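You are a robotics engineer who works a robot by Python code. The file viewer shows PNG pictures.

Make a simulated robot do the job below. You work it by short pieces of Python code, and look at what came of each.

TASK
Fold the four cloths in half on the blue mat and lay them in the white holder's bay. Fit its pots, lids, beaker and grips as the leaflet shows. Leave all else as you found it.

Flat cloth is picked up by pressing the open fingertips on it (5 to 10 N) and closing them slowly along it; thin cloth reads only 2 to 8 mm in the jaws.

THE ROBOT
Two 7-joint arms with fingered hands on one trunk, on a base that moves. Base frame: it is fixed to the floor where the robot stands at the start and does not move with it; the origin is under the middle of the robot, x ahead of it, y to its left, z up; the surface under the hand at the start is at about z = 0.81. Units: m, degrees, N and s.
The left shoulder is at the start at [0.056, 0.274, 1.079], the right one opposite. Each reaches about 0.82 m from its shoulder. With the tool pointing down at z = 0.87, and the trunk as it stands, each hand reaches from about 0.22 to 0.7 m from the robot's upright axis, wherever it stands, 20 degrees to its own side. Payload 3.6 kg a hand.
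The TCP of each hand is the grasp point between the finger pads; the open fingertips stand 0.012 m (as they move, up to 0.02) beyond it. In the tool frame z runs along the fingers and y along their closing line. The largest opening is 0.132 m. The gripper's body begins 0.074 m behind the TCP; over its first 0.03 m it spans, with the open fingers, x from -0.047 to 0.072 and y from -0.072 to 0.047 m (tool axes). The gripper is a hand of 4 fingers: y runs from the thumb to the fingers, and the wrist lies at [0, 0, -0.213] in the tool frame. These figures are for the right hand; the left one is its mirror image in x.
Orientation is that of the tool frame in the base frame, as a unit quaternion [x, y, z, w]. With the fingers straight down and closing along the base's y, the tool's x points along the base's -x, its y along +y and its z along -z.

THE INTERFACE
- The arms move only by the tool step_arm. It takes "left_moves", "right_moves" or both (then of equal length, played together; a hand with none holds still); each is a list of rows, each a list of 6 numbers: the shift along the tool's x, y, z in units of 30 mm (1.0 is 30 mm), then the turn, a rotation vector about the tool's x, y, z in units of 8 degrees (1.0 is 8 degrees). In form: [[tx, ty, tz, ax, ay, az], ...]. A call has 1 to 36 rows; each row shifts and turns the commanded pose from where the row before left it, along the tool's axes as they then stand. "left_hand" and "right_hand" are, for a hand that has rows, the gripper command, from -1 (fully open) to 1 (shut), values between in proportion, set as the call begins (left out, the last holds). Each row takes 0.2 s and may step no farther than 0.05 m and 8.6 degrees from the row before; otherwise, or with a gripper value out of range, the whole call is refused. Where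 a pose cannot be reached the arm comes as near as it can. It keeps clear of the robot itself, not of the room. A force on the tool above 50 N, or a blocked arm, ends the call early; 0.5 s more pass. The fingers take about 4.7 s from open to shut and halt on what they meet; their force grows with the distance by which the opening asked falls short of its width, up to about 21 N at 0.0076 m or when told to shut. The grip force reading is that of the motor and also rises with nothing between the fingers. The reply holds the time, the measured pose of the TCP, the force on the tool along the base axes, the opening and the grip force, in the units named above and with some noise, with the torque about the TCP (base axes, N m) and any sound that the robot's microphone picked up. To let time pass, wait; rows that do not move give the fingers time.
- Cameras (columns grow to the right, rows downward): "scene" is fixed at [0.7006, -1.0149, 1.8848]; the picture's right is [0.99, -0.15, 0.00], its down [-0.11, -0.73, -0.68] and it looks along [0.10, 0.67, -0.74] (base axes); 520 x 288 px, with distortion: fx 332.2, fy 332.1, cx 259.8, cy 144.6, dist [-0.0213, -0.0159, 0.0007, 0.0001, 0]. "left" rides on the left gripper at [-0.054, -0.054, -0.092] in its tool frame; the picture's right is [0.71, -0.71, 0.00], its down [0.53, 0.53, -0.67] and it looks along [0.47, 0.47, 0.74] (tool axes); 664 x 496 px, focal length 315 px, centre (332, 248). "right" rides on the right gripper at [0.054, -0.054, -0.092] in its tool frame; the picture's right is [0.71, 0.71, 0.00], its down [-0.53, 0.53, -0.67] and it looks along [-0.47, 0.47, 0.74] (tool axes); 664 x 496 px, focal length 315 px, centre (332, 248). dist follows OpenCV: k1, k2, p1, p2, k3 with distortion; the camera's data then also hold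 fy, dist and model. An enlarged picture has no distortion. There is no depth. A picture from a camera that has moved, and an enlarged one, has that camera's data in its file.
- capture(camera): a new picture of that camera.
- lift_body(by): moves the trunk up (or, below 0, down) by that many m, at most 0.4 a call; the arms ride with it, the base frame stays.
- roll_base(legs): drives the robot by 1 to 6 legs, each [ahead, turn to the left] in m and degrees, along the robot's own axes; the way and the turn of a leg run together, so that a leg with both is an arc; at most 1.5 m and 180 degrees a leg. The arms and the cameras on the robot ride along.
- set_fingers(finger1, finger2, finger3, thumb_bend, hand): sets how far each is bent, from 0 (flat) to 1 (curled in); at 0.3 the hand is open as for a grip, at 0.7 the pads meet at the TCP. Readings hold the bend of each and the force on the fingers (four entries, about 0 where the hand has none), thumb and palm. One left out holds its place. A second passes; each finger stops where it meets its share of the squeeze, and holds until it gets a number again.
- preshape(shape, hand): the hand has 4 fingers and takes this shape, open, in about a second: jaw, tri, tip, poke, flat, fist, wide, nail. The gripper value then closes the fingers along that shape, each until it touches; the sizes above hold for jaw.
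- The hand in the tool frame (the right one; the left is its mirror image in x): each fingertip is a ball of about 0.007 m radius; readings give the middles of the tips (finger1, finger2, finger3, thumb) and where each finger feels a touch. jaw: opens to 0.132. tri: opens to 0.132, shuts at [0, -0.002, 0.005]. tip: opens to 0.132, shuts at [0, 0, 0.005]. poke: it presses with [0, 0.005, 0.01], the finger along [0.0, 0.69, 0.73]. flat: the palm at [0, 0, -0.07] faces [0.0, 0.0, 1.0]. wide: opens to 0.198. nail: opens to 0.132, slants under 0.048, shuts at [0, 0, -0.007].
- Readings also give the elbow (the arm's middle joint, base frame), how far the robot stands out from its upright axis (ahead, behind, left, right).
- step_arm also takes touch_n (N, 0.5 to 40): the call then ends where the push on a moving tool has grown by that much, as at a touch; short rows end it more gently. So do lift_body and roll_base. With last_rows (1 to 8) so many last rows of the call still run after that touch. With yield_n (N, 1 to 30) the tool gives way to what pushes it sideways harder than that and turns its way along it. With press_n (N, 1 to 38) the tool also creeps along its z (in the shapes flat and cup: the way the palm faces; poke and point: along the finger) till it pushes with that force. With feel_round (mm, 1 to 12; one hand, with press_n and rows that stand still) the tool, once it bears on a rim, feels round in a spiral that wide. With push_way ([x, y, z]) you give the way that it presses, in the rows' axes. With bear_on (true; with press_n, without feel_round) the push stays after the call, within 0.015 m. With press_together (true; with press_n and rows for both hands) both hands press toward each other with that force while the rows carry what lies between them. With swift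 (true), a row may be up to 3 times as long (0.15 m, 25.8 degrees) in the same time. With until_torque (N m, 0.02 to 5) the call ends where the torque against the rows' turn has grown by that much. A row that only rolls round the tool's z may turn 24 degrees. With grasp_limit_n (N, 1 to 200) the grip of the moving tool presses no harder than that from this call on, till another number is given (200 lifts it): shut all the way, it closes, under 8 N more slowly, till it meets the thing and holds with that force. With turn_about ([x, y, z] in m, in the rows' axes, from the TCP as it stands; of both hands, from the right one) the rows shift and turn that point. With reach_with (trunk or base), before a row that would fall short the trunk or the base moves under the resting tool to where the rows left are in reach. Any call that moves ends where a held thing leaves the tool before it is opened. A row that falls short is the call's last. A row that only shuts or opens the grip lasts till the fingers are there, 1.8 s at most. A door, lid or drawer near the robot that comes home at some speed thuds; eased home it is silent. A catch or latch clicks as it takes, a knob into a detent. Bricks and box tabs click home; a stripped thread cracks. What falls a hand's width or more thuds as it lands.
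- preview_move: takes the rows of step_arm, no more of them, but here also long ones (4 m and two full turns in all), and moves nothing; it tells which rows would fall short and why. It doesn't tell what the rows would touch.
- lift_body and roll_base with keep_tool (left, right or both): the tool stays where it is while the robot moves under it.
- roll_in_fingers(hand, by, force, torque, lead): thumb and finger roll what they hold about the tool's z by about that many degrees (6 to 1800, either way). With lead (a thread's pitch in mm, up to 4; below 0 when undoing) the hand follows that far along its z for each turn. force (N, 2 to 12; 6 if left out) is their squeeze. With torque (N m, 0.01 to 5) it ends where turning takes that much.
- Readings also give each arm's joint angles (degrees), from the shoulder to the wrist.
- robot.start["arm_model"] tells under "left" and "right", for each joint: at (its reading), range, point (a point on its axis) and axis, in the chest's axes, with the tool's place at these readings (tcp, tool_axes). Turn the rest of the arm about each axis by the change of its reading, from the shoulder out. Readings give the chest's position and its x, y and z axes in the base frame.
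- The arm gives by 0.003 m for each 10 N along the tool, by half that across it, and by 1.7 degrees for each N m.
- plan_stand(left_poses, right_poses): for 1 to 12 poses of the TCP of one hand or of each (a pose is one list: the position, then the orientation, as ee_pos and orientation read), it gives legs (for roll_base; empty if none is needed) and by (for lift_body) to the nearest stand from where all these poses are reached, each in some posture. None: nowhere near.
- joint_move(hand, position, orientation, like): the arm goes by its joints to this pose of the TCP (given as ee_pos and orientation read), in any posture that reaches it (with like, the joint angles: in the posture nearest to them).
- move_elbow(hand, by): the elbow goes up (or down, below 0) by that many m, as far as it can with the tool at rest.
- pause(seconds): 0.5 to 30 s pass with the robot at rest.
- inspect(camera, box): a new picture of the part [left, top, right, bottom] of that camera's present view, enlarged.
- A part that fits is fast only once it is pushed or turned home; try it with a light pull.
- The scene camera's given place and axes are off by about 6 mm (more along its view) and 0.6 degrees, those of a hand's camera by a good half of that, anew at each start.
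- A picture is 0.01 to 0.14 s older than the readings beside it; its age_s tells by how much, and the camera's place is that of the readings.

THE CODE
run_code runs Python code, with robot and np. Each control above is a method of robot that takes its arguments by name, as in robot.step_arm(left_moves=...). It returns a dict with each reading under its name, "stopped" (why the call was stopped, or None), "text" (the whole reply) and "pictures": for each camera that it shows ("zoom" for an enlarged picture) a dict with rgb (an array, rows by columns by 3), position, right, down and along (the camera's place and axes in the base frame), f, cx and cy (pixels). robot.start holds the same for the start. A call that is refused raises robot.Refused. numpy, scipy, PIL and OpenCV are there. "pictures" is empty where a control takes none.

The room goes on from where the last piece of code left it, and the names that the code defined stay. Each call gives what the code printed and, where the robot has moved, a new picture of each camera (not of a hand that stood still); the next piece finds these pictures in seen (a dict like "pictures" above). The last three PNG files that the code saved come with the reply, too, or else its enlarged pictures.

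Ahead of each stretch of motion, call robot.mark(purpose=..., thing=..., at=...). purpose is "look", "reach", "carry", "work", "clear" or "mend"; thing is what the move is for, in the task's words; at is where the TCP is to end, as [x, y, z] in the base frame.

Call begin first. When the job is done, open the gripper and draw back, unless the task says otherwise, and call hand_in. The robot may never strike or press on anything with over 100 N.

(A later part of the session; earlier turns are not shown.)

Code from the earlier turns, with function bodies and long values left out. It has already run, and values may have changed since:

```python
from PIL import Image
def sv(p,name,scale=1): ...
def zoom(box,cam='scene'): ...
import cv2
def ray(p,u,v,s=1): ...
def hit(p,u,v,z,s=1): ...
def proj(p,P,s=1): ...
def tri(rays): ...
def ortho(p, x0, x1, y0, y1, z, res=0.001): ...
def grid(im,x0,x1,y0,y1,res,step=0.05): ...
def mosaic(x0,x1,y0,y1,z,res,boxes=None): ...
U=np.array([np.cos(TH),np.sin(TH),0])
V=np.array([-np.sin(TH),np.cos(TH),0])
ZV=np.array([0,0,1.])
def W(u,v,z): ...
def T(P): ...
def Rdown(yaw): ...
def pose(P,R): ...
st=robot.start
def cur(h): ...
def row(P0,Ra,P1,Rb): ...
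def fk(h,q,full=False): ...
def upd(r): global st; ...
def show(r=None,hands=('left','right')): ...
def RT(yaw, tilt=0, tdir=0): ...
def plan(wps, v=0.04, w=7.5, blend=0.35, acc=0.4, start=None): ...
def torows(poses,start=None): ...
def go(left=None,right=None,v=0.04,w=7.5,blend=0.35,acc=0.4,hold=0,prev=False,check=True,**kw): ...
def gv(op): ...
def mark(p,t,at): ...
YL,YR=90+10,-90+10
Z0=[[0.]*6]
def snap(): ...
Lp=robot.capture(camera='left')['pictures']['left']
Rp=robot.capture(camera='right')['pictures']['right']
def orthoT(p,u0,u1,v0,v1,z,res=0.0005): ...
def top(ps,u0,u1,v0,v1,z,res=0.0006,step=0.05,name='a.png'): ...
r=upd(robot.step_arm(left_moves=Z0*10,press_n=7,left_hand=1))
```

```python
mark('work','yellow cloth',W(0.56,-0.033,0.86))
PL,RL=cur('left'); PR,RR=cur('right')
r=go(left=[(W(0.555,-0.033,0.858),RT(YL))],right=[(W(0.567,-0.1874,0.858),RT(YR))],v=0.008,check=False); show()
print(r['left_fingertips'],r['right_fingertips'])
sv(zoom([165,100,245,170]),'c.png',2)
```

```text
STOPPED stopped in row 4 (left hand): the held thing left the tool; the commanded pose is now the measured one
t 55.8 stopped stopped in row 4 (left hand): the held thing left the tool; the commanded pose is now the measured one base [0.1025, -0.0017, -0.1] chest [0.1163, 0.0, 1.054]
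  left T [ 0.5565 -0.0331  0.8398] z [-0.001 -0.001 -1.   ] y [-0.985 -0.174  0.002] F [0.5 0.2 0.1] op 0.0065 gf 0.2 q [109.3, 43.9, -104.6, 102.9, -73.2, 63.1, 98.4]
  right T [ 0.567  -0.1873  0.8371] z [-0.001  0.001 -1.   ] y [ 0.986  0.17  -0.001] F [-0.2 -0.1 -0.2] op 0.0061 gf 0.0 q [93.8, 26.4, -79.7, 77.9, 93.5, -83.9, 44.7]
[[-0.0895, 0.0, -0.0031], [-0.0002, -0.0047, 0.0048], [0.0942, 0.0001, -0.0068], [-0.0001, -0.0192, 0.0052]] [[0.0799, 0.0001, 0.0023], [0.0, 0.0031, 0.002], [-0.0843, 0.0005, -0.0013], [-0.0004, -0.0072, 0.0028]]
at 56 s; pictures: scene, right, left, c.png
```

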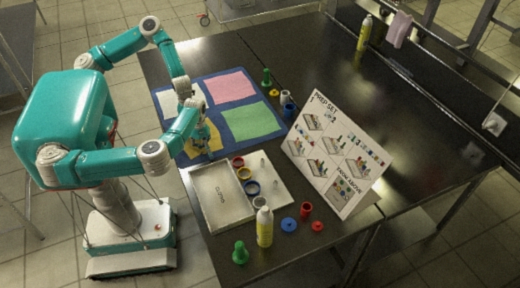

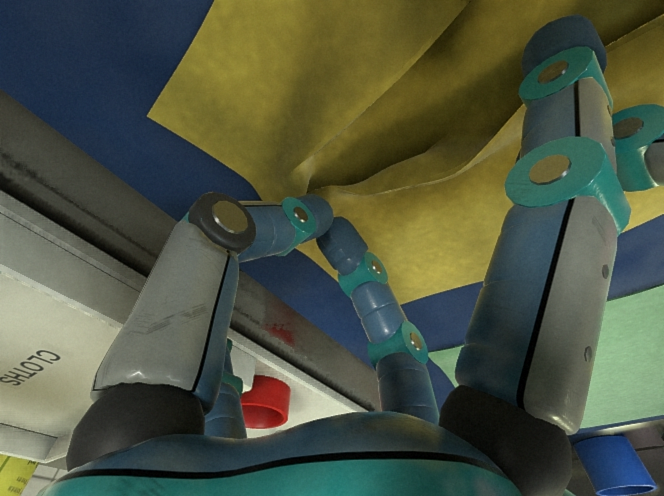

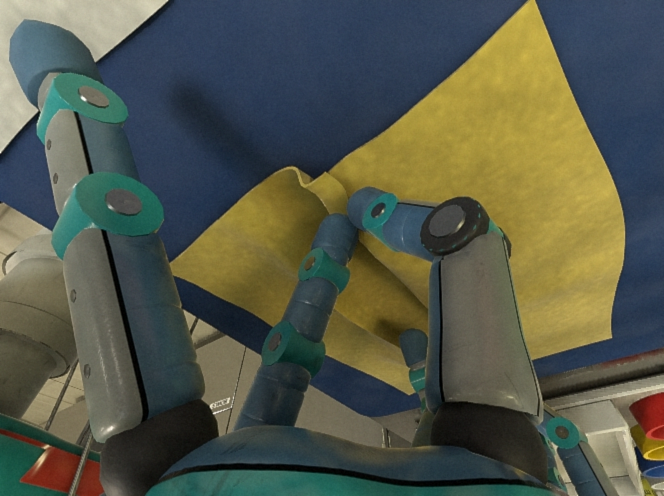

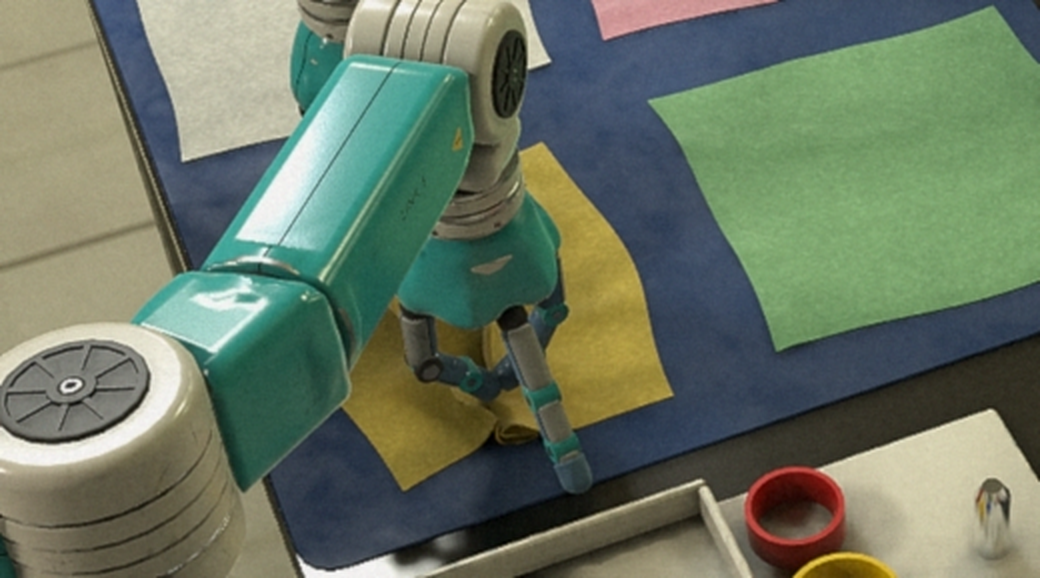

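```python
mark('mend','yellow cloth',W(0.562,-0.033,0.852))
r=go(left=[(W(0.560,-0.033,0.853),RT(YL))],right=[(W(0.567,-0.1874,0.851),RT(YR))],v=0.01,check=False)
r=upd(robot.step_arm(left_moves=Z0,right_moves=Z0,left_hand=gv(0.05),right_hand=gv(0.05))); show()
A1=zoom([180,80,480,380],'left'); A2=zoom([180,60,520,360],'right'); A3=zoom([180,115,235,170])
sv(A1,'a.png',1.5); sv(A2,'b.png',1.5); sv(A3,'c.png',2)
```

```text
t 58.5 stopped None base [0.1025, -0.0017, -0.1] chest [0.1165, 0.0, 1.054]
  left T [ 0.5598 -0.0332  0.8528] z [-0.001 -0.001 -1.   ] y [-0.985 -0.174  0.002] F [0.4 0.5 0.1] op 0.0491 gf 0.0 q [110.2, 44.6, -103.7, 102.3, -71.8, 64.6, 97.2]
  right T [ 0.5667 -0.187   0.8506] z [-0.001  0.001 -1.   ] y [ 0.986  0.17  -0.001] F [-0.2 -0.  -0.1] op 0.0508 gf 0.2 q [94.8, 26.8, -78.8, 78.1, 94.3, -85.2, 44.7]
at 58 s; pictures: scene, right, left, a.png, b.png, c.png
```

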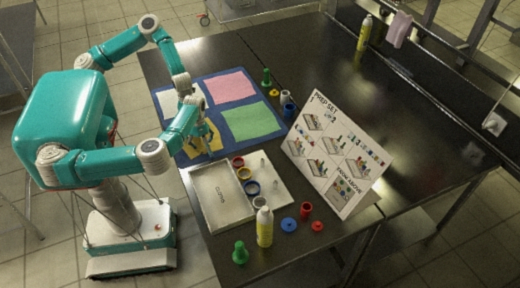

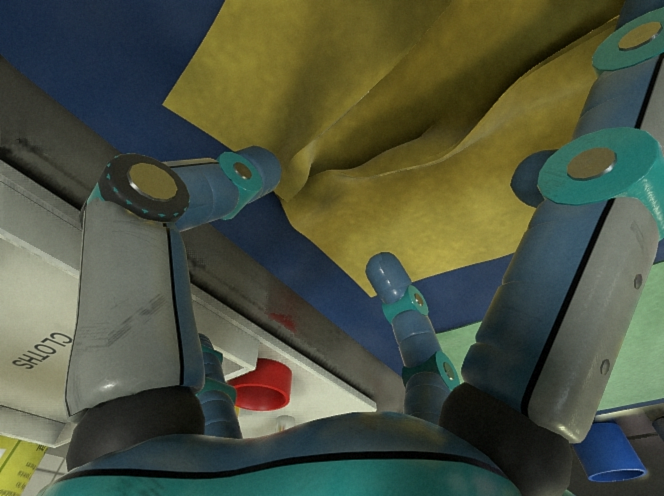

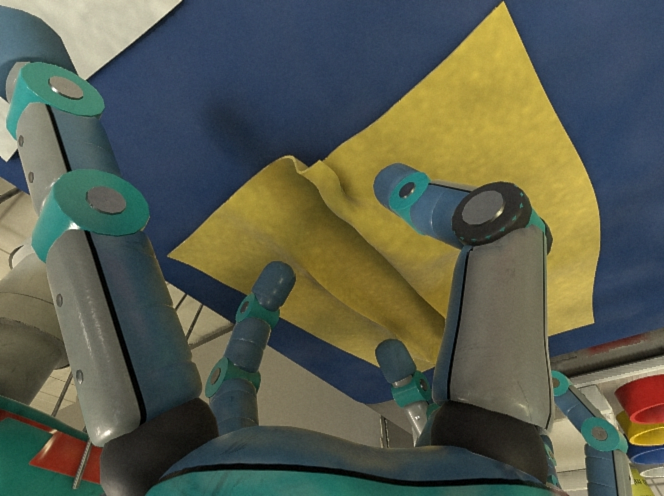

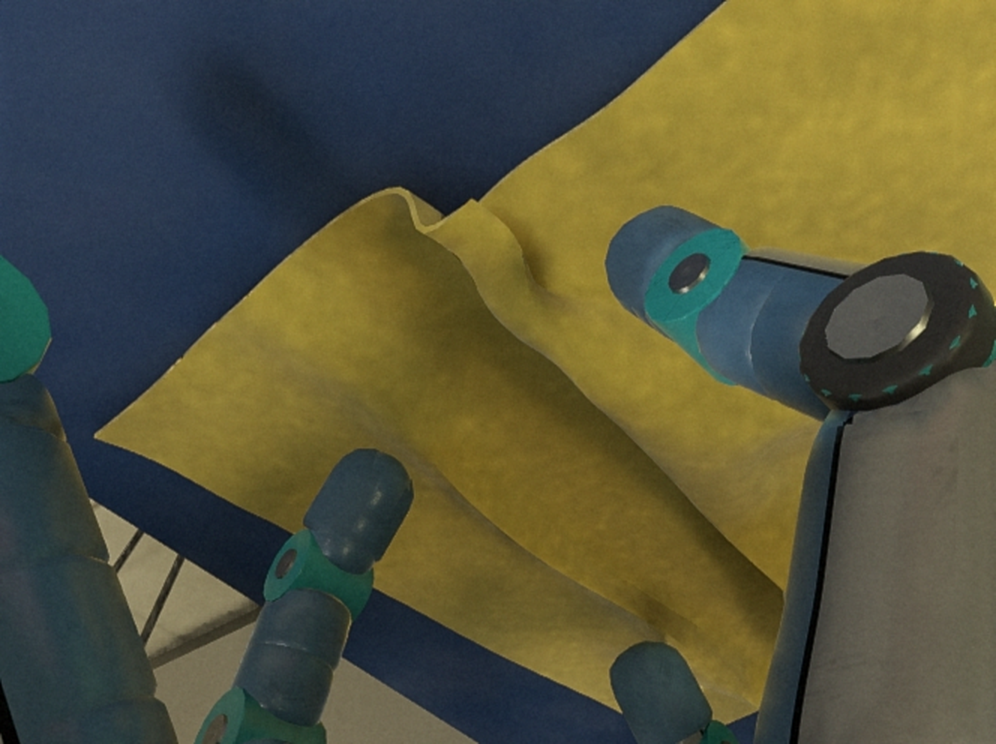

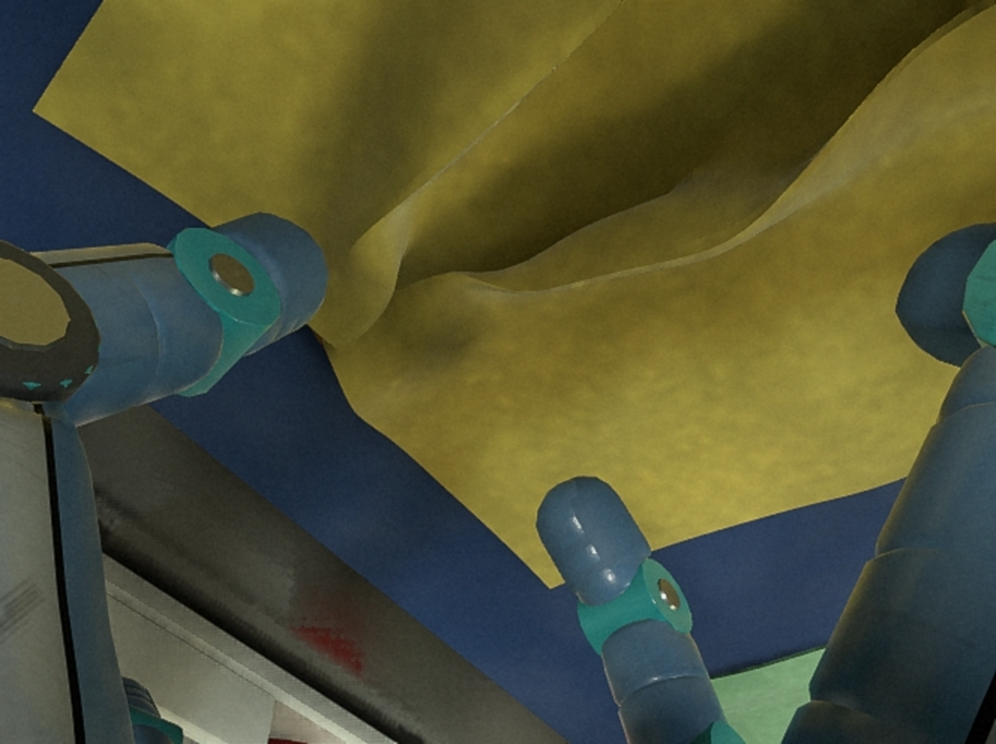

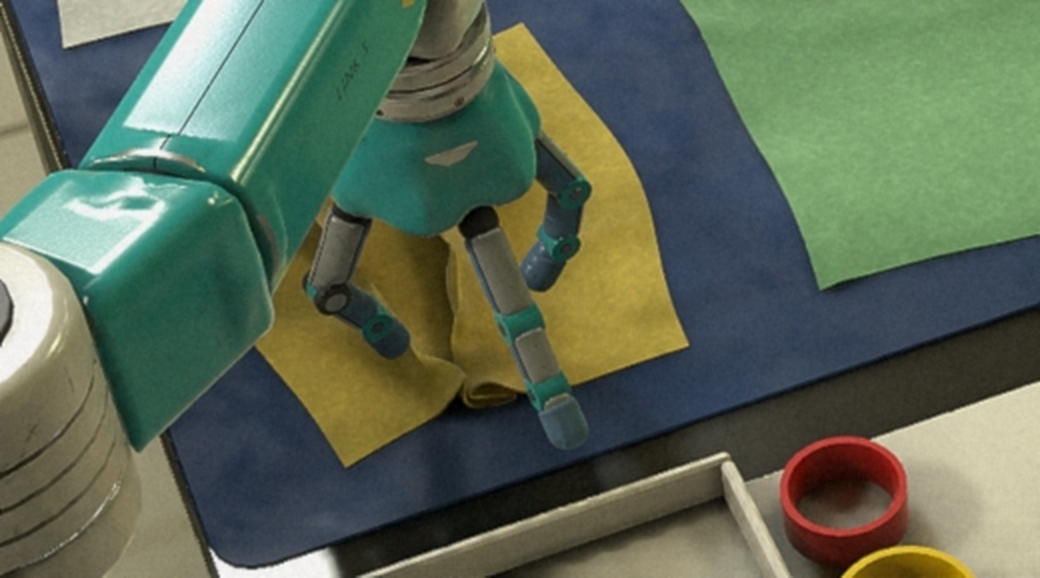

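```python
for z in (0.825,0.833,0.84): print(z,T(hit(A1,400,188,z,1.5)),T(hit(A1,475,200,z,1.5)),T(hit(A1,540,355,z,1.5)),T(hit(A1,700,505,z,1.5)))
Lp=seen['left'];Rp=seen['right']
print('corners',T(hit(A1,95,436,0.816,1.5)),T(hit(Lp,502,2,0.816)),T(hit(Lp,594,322,0.816)),T(hit(A2,33,110,0.815,1.5)),T(hit(A2,552,588,0.815,1.5)))
print('scene',[T(hit(A3,*a,0.815,2)) for a in ((344,467),(689,346),(523,23),(465,380),(490,400))])
top([Lp,Rp,A3],0.42,0.72,-0.26,0.04,0.82)
```

```text
0.825 [ 0.5572 -0.0072  0.825 ] [ 0.5659 -0.016   0.825 ] [ 0.5571 -0.049   0.825 ] [ 0.5634 -0.1064  0.825 ]
0.833 [ 0.5603 -0.0047  0.833 ] [ 0.5685 -0.0129  0.833 ] [ 0.5602 -0.0437  0.833 ] [ 0.5661 -0.0972  0.833 ]
0.84 [ 0.563  -0.0025  0.84  ] [ 0.5707 -0.0102  0.84  ] [ 0.563  -0.0391  0.84  ] [ 0.5685 -0.0892  0.84  ]
corners [ 0.4583 -0.0163  0.816 ] [ 0.6436 -0.0087  0.816 ] [ 0.6471 -0.227   0.816 ] [ 0.4996 -0.2201  0.815 ] [ 0.6463 -0.2131  0.815 ]
scene [array([ 0.5037, -0.2278,  0.815 ]), array([ 0.6518, -0.2221,  0.815 ]), array([ 0.6491, -0.0071,  0.815 ]), array([ 0.5617, -0.2027,  0.815 ]), array([ 0.5678, -0.2173,  0.815 ])]
at 58 s; pictures: a.png
```

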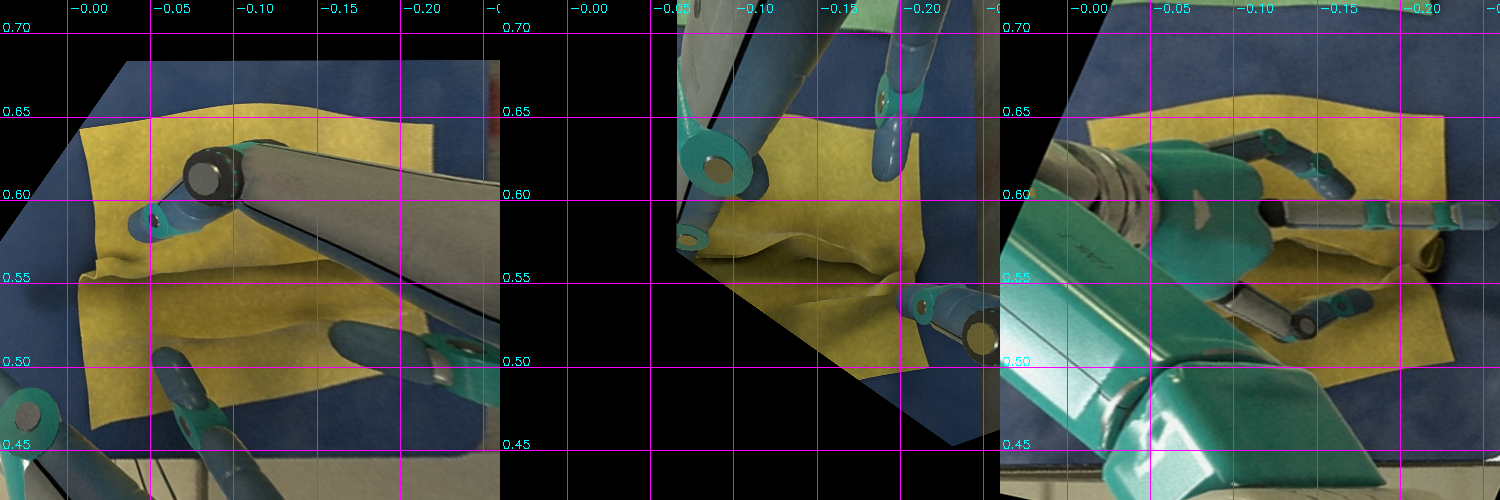

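```python
mark('mend','yellow cloth',W(0.560,-0.034,0.826))
r=go(left=[(W(0.560,-0.034,0.828),RT(YL))],v=0.012,check=False)
r=upd(robot.step_arm(left_moves=Z0*4,press_n=5)); show(hands=['left'])
ims=[zoom([230,120,450,285],'left')['rgb']]
for i in range(3):
    r=upd(robot.step_arm(left_moves=Z0*2,press_n=5,left_hand=1,grasp_limit_n=4)); show(hands=['left'])
    print(r['left_fingertips'],r['left_bend'],r['left_finger forces'])
    ims.append(zoom([230,120,450,285],'left')['rgb'])
    if r['left_opening']<0.01 or r['left_grasp_force']>2: break
Image.fromarray(np.hstack(ims).astype(np.uint8)).save('a.png')
```

```text
t 60.6 stopped None base [0.1025, -0.0017, -0.1] chest [0.1161, -0.0001, 1.0541]
  left T [ 0.5602 -0.0336  0.8264] z [-0.002 -0.004 -1.   ] y [-0.985 -0.174  0.002] F [0.3 0.8 5.9] op 0.05 gf 0.1 q [107.7, 43.0, -105.0, 101.8, -74.5, 62.2, 98.3]
t 62.6 stopped stopped in row 2 (left hand): the held thing left the tool; the commanded pose is now the measured one base [0.1025, -0.0017, -0.1] chest [0.1163, 0.0, 1.054]
  left T [ 0.5621 -0.0333  0.827 ] z [ 0.003 -0.003 -1.   ] y [-0.985 -0.174 -0.002] F [3.  0.7 4.9] op 0.0294 gf 0.1 q [107.8, 43.0, -105.0, 101.7, -74.7, 62.3, 98.3]
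[[-0.0954, 0.0001, -0.0097], [0.0002, 0.0181, 0.005], [0.0963, -0.0008, -0.0089], [0.0001, -0.0269, 0.0056]] [0.06, 0.63, 0.06, 0.59] [0.0, 0.1, 0.2, 0.0, 0.0, 0.1]
t 63.5 stopped None base [0.1025, -0.0017, -0.1] chest [0.1168, 0.0002, 1.0539]
  left T [ 0.5619 -0.0334  0.8253] z [-0.001 -0.001 -1.   ] y [-0.985 -0.174  0.002] F [1.2 0.2 1.3] op 0.0225 gf 4.3 q [107.6, 43.0, -105.0, 101.5, -74.5, 62.3, 98.1]
[[-0.0937, -0.0003, -0.0072], [0.0003, 0.0062, 0.0024], [0.0936, 0.0007, -0.007], [-0.0003, -0.0225, 0.0045]] [0.08, 0.71, 0.09, 0.59] [0.0, 0.1, 0.0, 0.0, 0.0, 0.0]
at 64 s; pictures: scene, left, a.png
```

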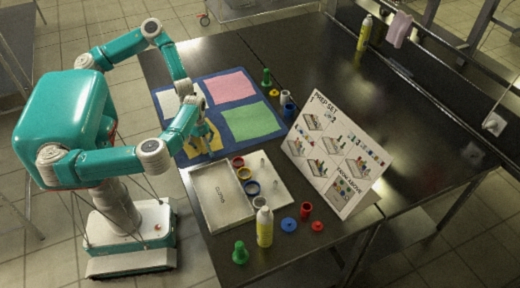

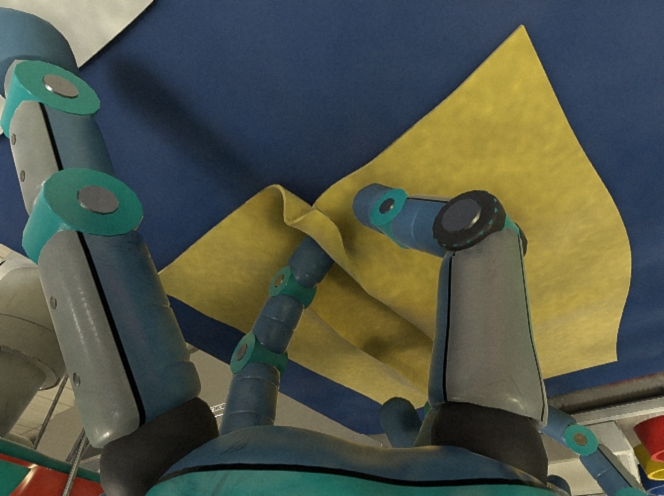

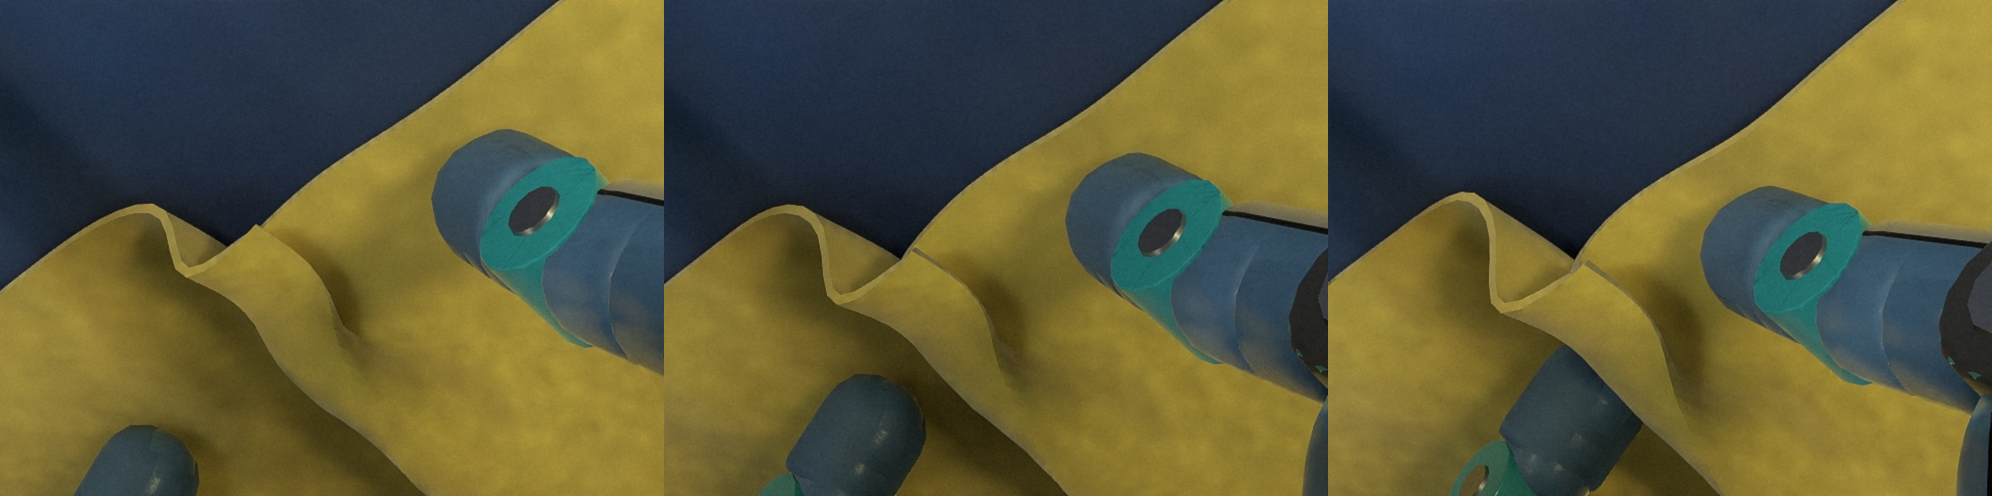

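```python
ims=[]
for i in range(3):
    r=upd(robot.step_arm(left_moves=Z0*3,press_n=3,left_hand=1,grasp_limit_n=(4,6,8)[i])); show(hands=['left'])
    print(r['left_fingertips'],r['left_bend'],r['left_finger forces'])
    ims.append(zoom([230,120,450,285],'left')['rgb'])
    ft=np.array(r['left_fingertips'])
    if np.linalg.norm(ft[1]-ft[3])<0.017: break
Image.fromarray(np.hstack(ims).astype(np.uint8)).save('a.png')
```

```text
t 65.0 stopped None base [0.1025, -0.0017, -0.1] chest [0.1165, 0.0002, 1.054]
  left T [ 0.562  -0.0333  0.8294] z [-0.001 -0.001 -1.   ] y [-0.985 -0.174  0.002] F [2.2 1.7 3.6] op 0.0 gf 3.8 q [107.9, 43.2, -104.8, 101.5, -74.2, 62.7, 97.9]
[[-0.0966, -0.0003, -0.0094], [-0.0004, 0.0053, 0.0077], [0.096, -0.0003, -0.0086], [0.0002, -0.0095, 0.008]] [0.05, 0.69, 0.05, 0.7] [0.1, 0.0, 0.0, 0.0, 0.0, 0.0]
at 65 s; pictures: scene, left, a.png
```

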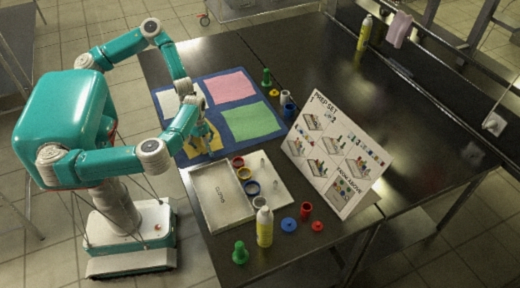

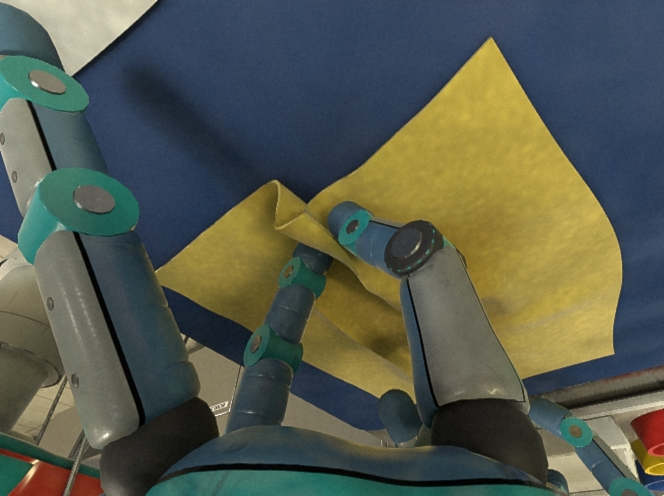

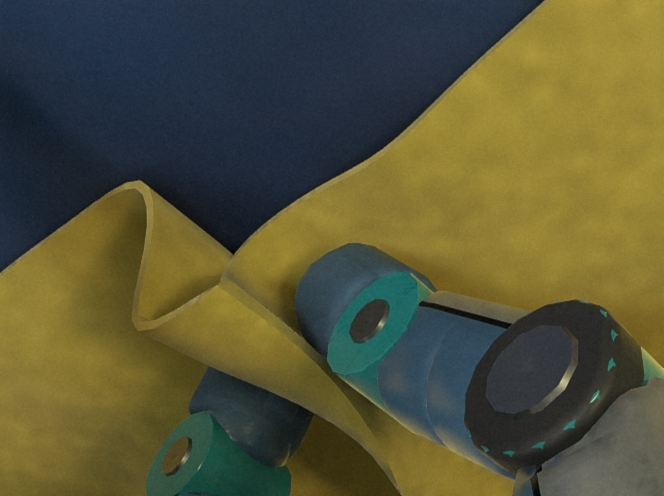

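```python
Lp=seen['left']
print('left corners',T(hit(Lp,158,271,0.816)),T(hit(Lp,491,37,0.816)),T(hit(Lp,614,354,0.816)))
mark('mend','yellow cloth',W(0.567,-0.19,0.824))
r=go(right=[(W(0.567,-0.190,0.827),RT(YR))],v=0.012,check=False)
r=upd(robot.step_arm(right_moves=Z0*4,press_n=5)); show(hands=['right'])
ims=[robot.capture(camera='right')['pictures']['right']]
r=upd(robot.step_arm(right_moves=Z0*2,press_n=5,right_hand=gv(0.09))); show(hands=['right'])
ims.append(robot.capture(camera='right')['pictures']['right'])
Image.fromarray(np.hstack([p['rgb'] for p in ims]).astype(np.uint8)).save('a.png')
A3=zoom([180,115,235,170]); top([robot.capture(camera='left')['pictures']['left'],ims[-1],A3],0.42,0.72,-0.26,0.04,0.816,name='b.png')
```

```text
left corners [ 0.4749 -0.0117  0.816 ] [ 0.6339 -0.0081  0.816 ] [ 0.6479 -0.228   0.816 ]
t 67.2 stopped None base [0.1025, -0.0017, -0.1] chest [0.1158, -0.0001, 1.0541]
  right T [ 0.567  -0.1899  0.8232] z [ 0.  0. -1.] y [0.986 0.17  0.   ] F [-0.  -0.9  4.8] op 0.051 gf 0.1 q [92.2, 26.2, -79.9, 77.7, 92.0, -83.1, 44.5]
t 68.5 stopped None base [0.1025, -0.0017, -0.1] chest [0.1158, -0.0, 1.054]
  right T [ 0.5666 -0.1896  0.8217] z [-0.004  0.002 -1.   ] y [ 0.986  0.169 -0.004] F [-2.7 -0.6  4. ] op 0.0779 gf 15.2 q [92.0, 26.0, -79.9, 77.5, 92.1, -83.1, 44.4]
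at 69 s; pictures: scene, right, a.png, b.png
```

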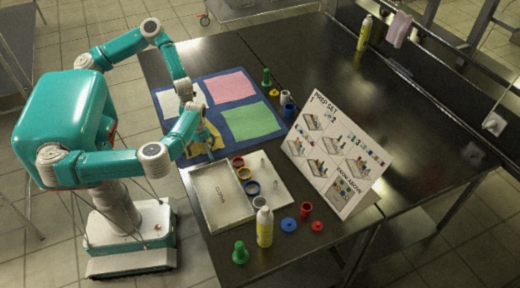

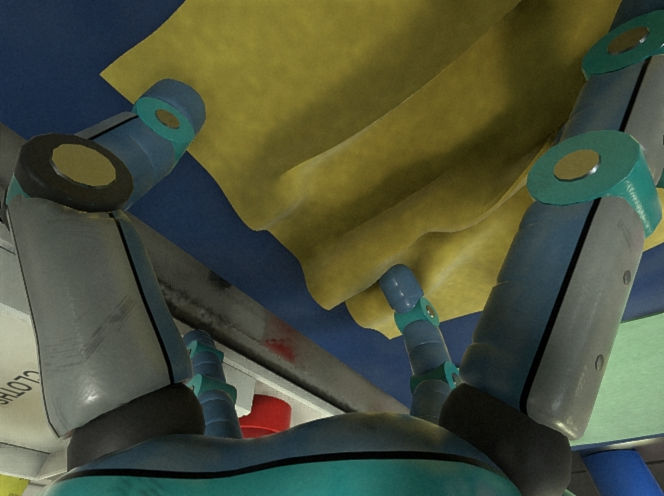

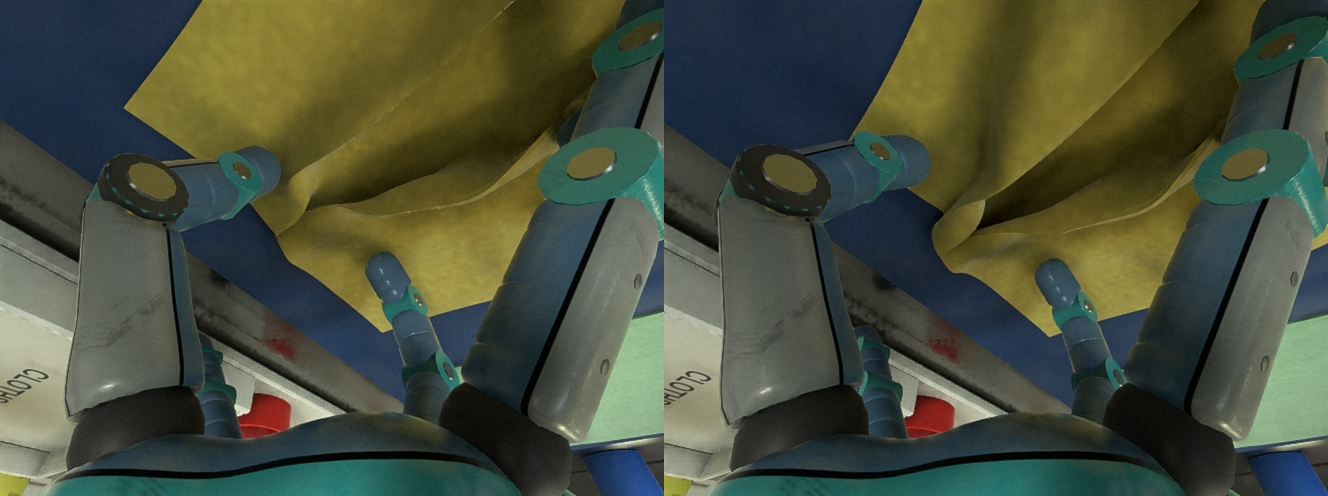

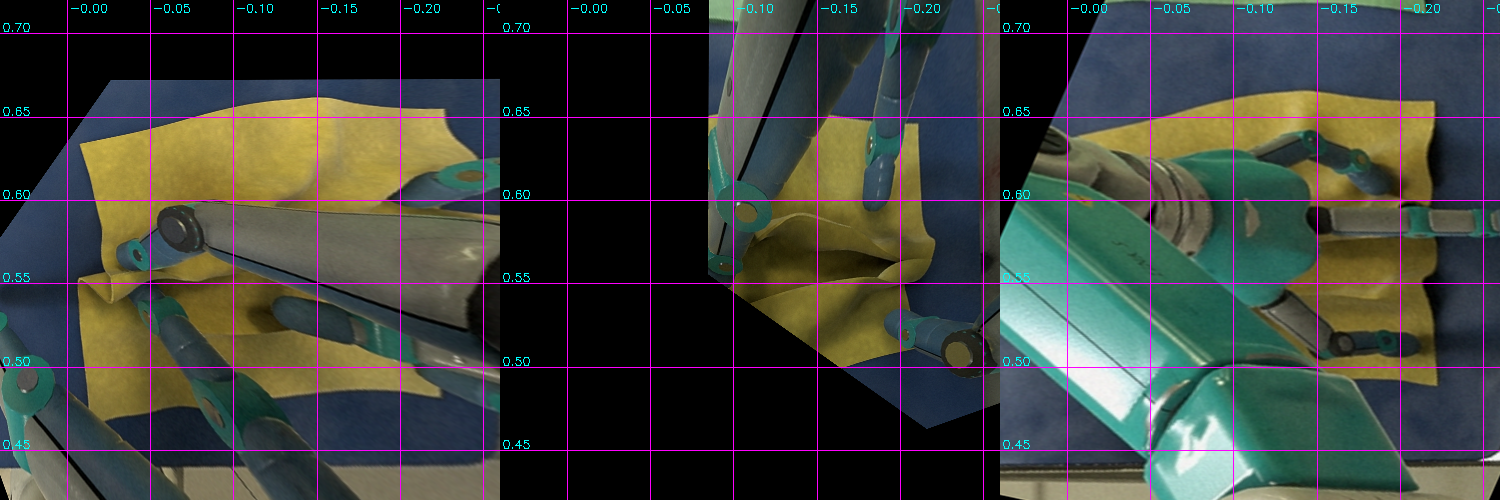

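```python
print(st['right_fingertips'])
A3=zoom([188,135,232,165]); sv(A3,'a.png',2)
A2=zoom([200,120,540,380],'right'); sv(A2,'b.png',1.5)
A1=zoom([520,280,664,440],'left'); sv(A1,'c.png',1.2)
```

```text
[[0.0915, -0.0011, -0.0066], [-0.0004, 0.0318, 0.003], [-0.0893, -0.0007, -0.0036], [0.0007, -0.0346, 0.0029]]
at 70 s; pictures: a.png, b.png, c.png
```

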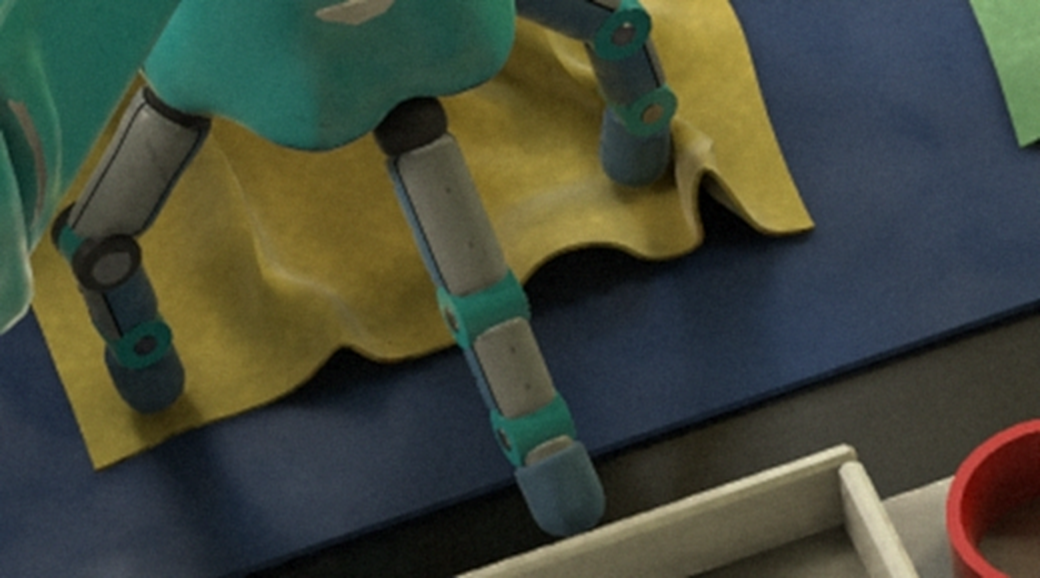

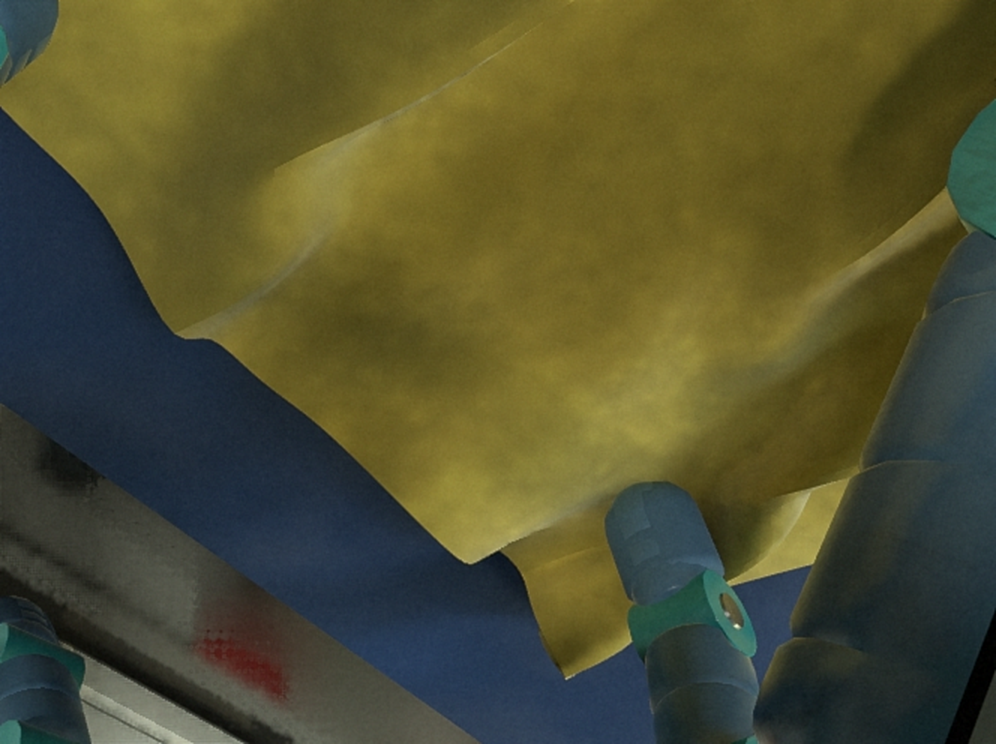

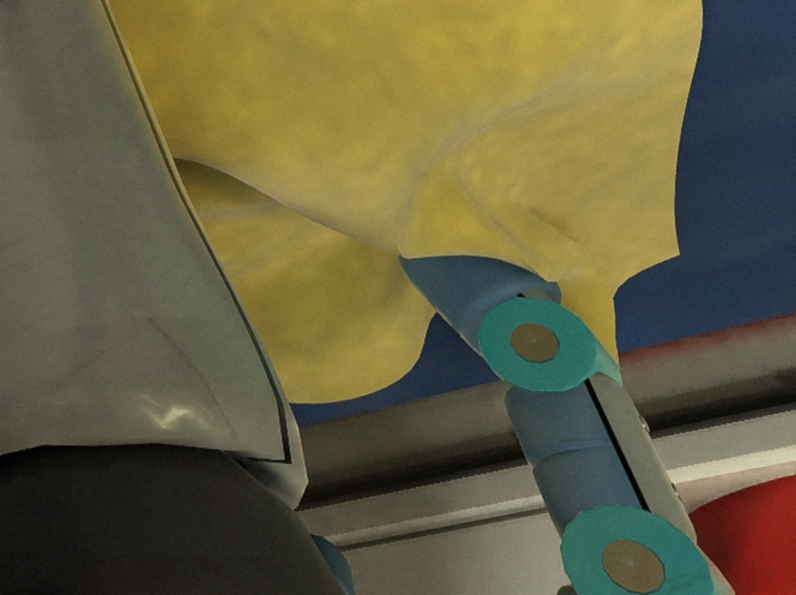

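```python
def gap(h):
    ft=np.array(st[h+'_fingertips']); return float(np.linalg.norm(ft[1]-ft[3]))
def pinch(hands,press=5,lim=4,maxn=8,verbose=True,snapf=None):
    for i in range(maxn):
        todo=[h for h in hands if gap(h)>0.0175 or st[h+'_grasp_force']<1.5]
        if not todo: break
        kw={}
        for h in todo: kw[h+'_moves']=Z0*2; kw[h+'_hand']=1
        r=upd(robot.step_arm(press_n=press if max(gap(h) for h in todo)>0.032 else 3,grasp_limit_n=lim,**kw))
        if verbose: print(round(r['t'],1),(r['stopped'] or '')[:45],[(h,round(gap(h),4),r[h+'_grasp_force'],r[h+'_force'][2],r[h+'_ee_pos'][2],r[h+'_fingertips'][1][1:],r[h+'_fingertips'][3][1:]) for h in hands])
        if snapf: snapf()
r=go(right=[(W(0.574,-0.190,0.843),RT(YR))],v=0.012,check=False)
r=go(right=[(W(0.585,-0.188,0.840),RT(YR))],v=0.012,check=False,right_hand=gv(0.06),hold=4,grasp_limit_n=4); show(hands=['right'])
r=go(right=[(W(0.585,-0.188,0.826),RT(YR))],v=0.012,check=False)
r=upd(robot.step_arm(right_moves=Z0*3,press_n=5)); show(hands=['right'])
ims=[]
sn=lambda: ims.append(zoom([195,140,225,160])['rgb'])
sn(); pinch(['right'],snapf=sn)
while len(ims)%3: ims.append(ims[0]*0)
Image.fromarray(np.vstack([np.hstack(ims[i:i+3]) for i in range(0,len(ims),3)]).astype(np.uint8)).save('a.png')
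```

```text
t 72.6 stopped None base [0.1025, -0.0017, -0.1] chest [0.1159, -0.0001, 1.054]
  right T [ 0.5835 -0.1878  0.8407] z [ 0.002  0.004 -1.   ] y [0.982 0.188 0.002] F [-4.8 -0.   1.2] op 0.0611 gf 0.1 q [93.7, 24.4, -78.4, 72.3, 93.1, -84.9, 40.1]
t 74.8 stopped None base [0.1025, -0.0017, -0.1] chest [0.1155, -0.0002, 1.0541]
  right T [ 0.5848 -0.188   0.829 ] z [-0.002  0.02  -1.   ] y [0.983 0.185 0.002] F [-7.  -2.8  5.2] op 0.0611 gf 0.0 q [92.4, 23.9, -78.5, 71.5, 92.6, -83.9, 39.4]
78.5  [('right', 0.0087, 4.1, 6.9, 0.8315, [0.0043, 0.0091], [-0.004, 0.0064])]
at 78 s; pictures: scene, right, a.png
```

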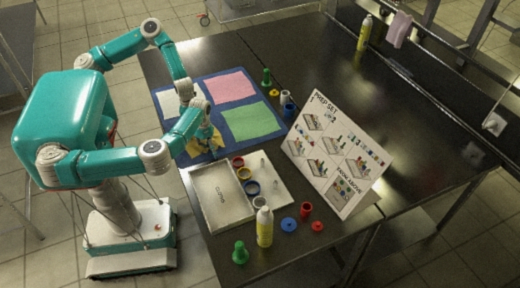

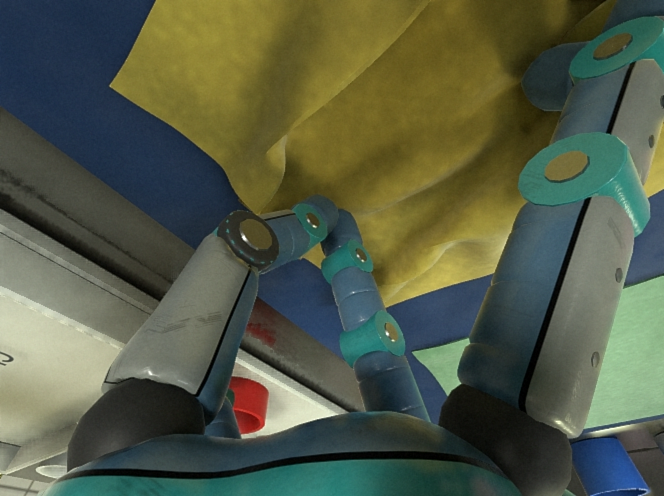

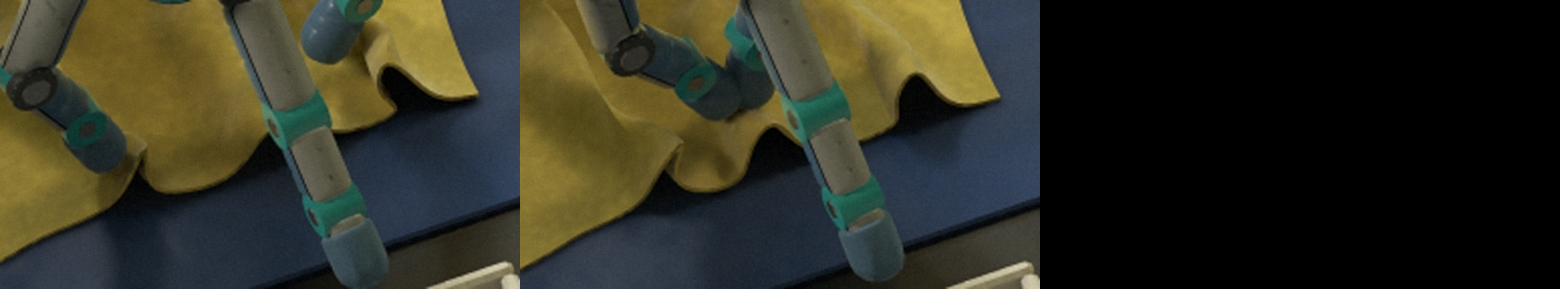

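```python
mark('mend','yellow cloth',W(0.585,-0.188,0.826))
r=go(left=[(W(0.582,-0.031,0.838),RT(YL))],right=[(W(0.583,-0.189,0.843),RT(YR))],v=0.008,check=False); show()
print(r['left_fingertips'])
r=upd(robot.step_arm(right_moves=Z0,right_hand=gv(0.06))); show()
A3=zoom([188,135,232,165]); sv(A3,'a.png',2)
top([robot.capture(camera='left')['pictures']['left'],robot.capture(camera='right')['pictures']['right'],zoom([180,115,235,170])],0.42,0.72,-0.26,0.04,0.816,name='b.png')
```

```text
t 80.0 stopped None base [0.1025, -0.0017, -0.1] chest [0.1164, 0.0001, 1.0541]
  left T [ 0.5815 -0.0314  0.8364] z [ 0.003 -0.006 -1.   ] y [-0.988 -0.155 -0.002] F [0.1 0.2 0.1] op 0.0 gf 3.8 q [107.5, 43.8, -104.0, 98.2, -73.1, 64.1, 92.9]
  right T [ 0.5852 -0.1914  0.8395] z [-0.001 -0.014 -1.   ] y [ 0.989  0.146 -0.003] F [-0.1  0.  -0.1] op 0.0 gf 3.2 q [93.8, 24.0, -78.5, 71.6, 92.6, -85.8, 42.3]
[[-0.0834, 0.0006, -0.0001], [0.0, 0.0032, 0.0091], [0.0834, 0.0008, 0.0007], [0.0, -0.0101, 0.0072]]
t 81.2 stopped None base [0.1025, -0.0017, -0.1] chest [0.1164, 0.0001, 1.0541]
  left T [ 0.5814 -0.0312  0.8361] z [ 0.005 -0.006 -1.   ] y [-0.988 -0.155 -0.004] F [0.  0.1 0. ] op 0.0 gf 4.5 q [107.4, 43.8, -104.1, 98.2, -73.2, 64.0, 93.0]
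  right T [ 0.5851 -0.1914  0.8393] z [-0.001 -0.014 -1.   ] y [ 0.989  0.146 -0.003] F [-0.1  0.  -0.1] op 0.0601 gf 0.1 q [93.7, 24.0, -78.5, 71.6, 92.6, -85.7, 42.3]
at 81 s; pictures: scene, right, left, a.png, b.png
```

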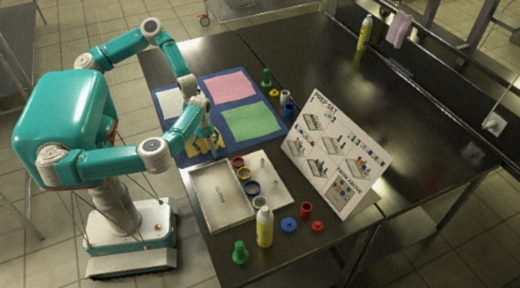

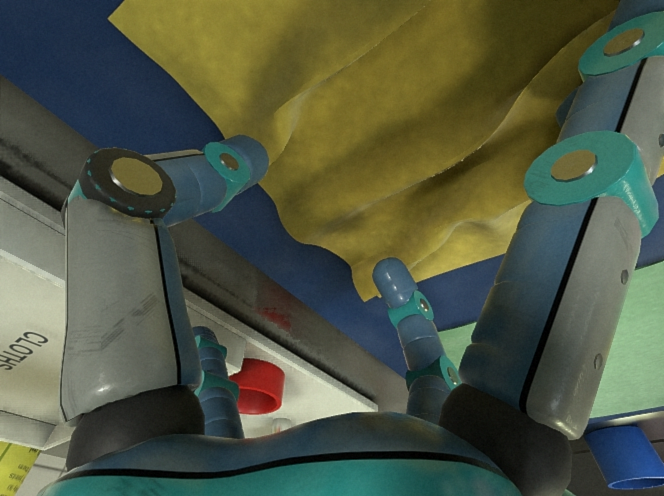

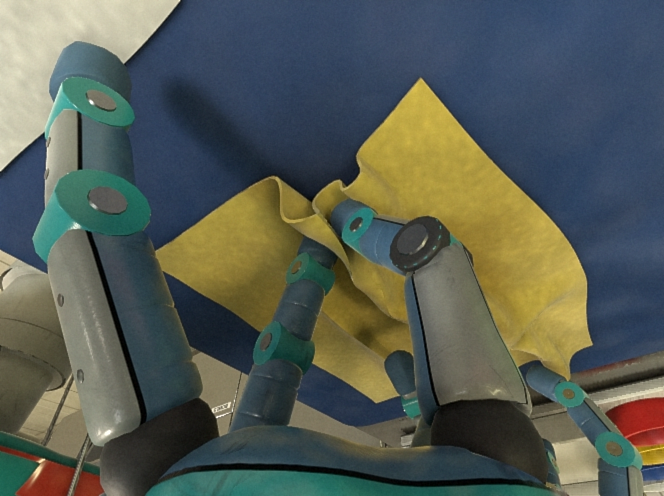

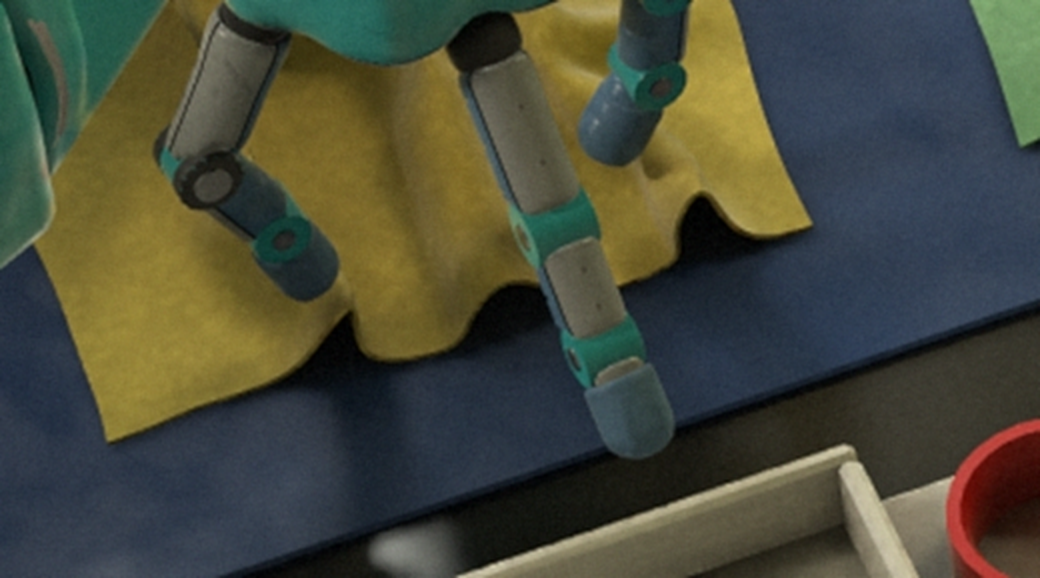

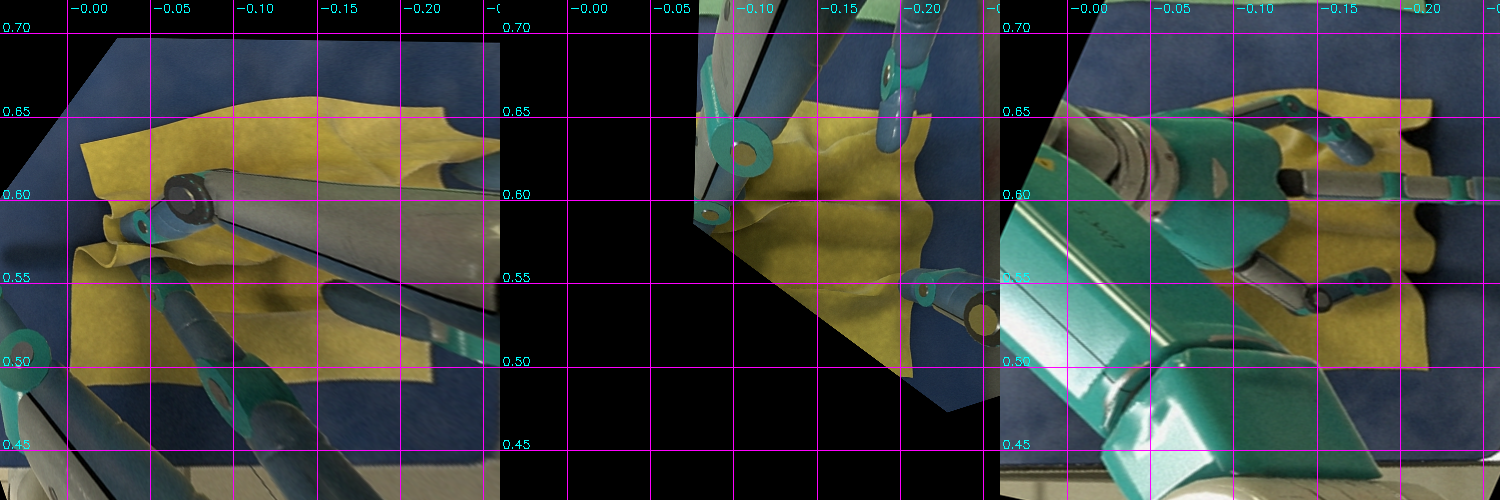

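```python
r=go(right=[(W(0.583,-0.183,0.826),RT(YR+2))],v=0.01,check=False)
r=upd(robot.step_arm(right_moves=Z0*3,press_n=5)); show()
ims=[]
sn(); pinch(['right'],snapf=sn)
while len(ims)%3: ims.append(ims[0]*0)
Image.fromarray(np.vstack([np.hstack(ims[i:i+3]) for i in range(0,len(ims),3)]).astype(np.uint8)).save('a.png')
```

```text
t 83.1 stopped None base [0.1025, -0.0017, -0.1] chest [0.116, -0.0, 1.0542]
  left T [ 0.5811 -0.0313  0.8363] z [ 0.005 -0.009 -1.   ] y [-0.988 -0.155 -0.004] F [ 0.1  0.2 -0.1] op 0.0 gf 4.1 q [107.4, 43.8, -104.1, 98.2, -73.2, 64.0, 93.0]
  right T [ 0.5832 -0.1825  0.8234] z [ 0.003 -0.003 -1.   ] y [0.979 0.204 0.002] F [-0.4 -1.   5.1] op 0.0605 gf 0.1 q [92.3, 22.7, -78.9, 71.5, 91.3, -84.1, 39.6]
85.2  [('right', 0.0504, 0.0, 3.1, 0.8222, [0.0208, 0.0026], [-0.0296, 0.0043])]
86.1  [('right', 0.0445, 0.7, 5.8, 0.8236, [0.0152, 0.0062], [-0.0293, 0.0049])]
87.0  [('right', 0.0306, 4.4, 2.2, 0.822, [0.0065, 0.0023], [-0.024, 0.0041])]
87.6  [('right', 0.0306, 3.9, 2.8, 0.822, [0.0065, 0.0023], [-0.024, 0.0041])]
88.2  [('right', 0.0306, 3.4, 3.0, 0.822, [0.0065, 0.0023], [-0.024, 0.0041])]
88.8  [('right', 0.0306, 3.6, 2.9, 0.822, [0.0065, 0.0023], [-0.024, 0.0041])]
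89.4  [('right', 0.0306, 4.0, 3.0, 0.822, [0.0065, 0.0023], [-0.024, 0.0041])]
90.1  [('right', 0.0306, 3.4, 4.0, 0.822, [0.0065, 0.0023], [-0.024, 0.0041])]
at 90 s; pictures: scene, right, a.png
```

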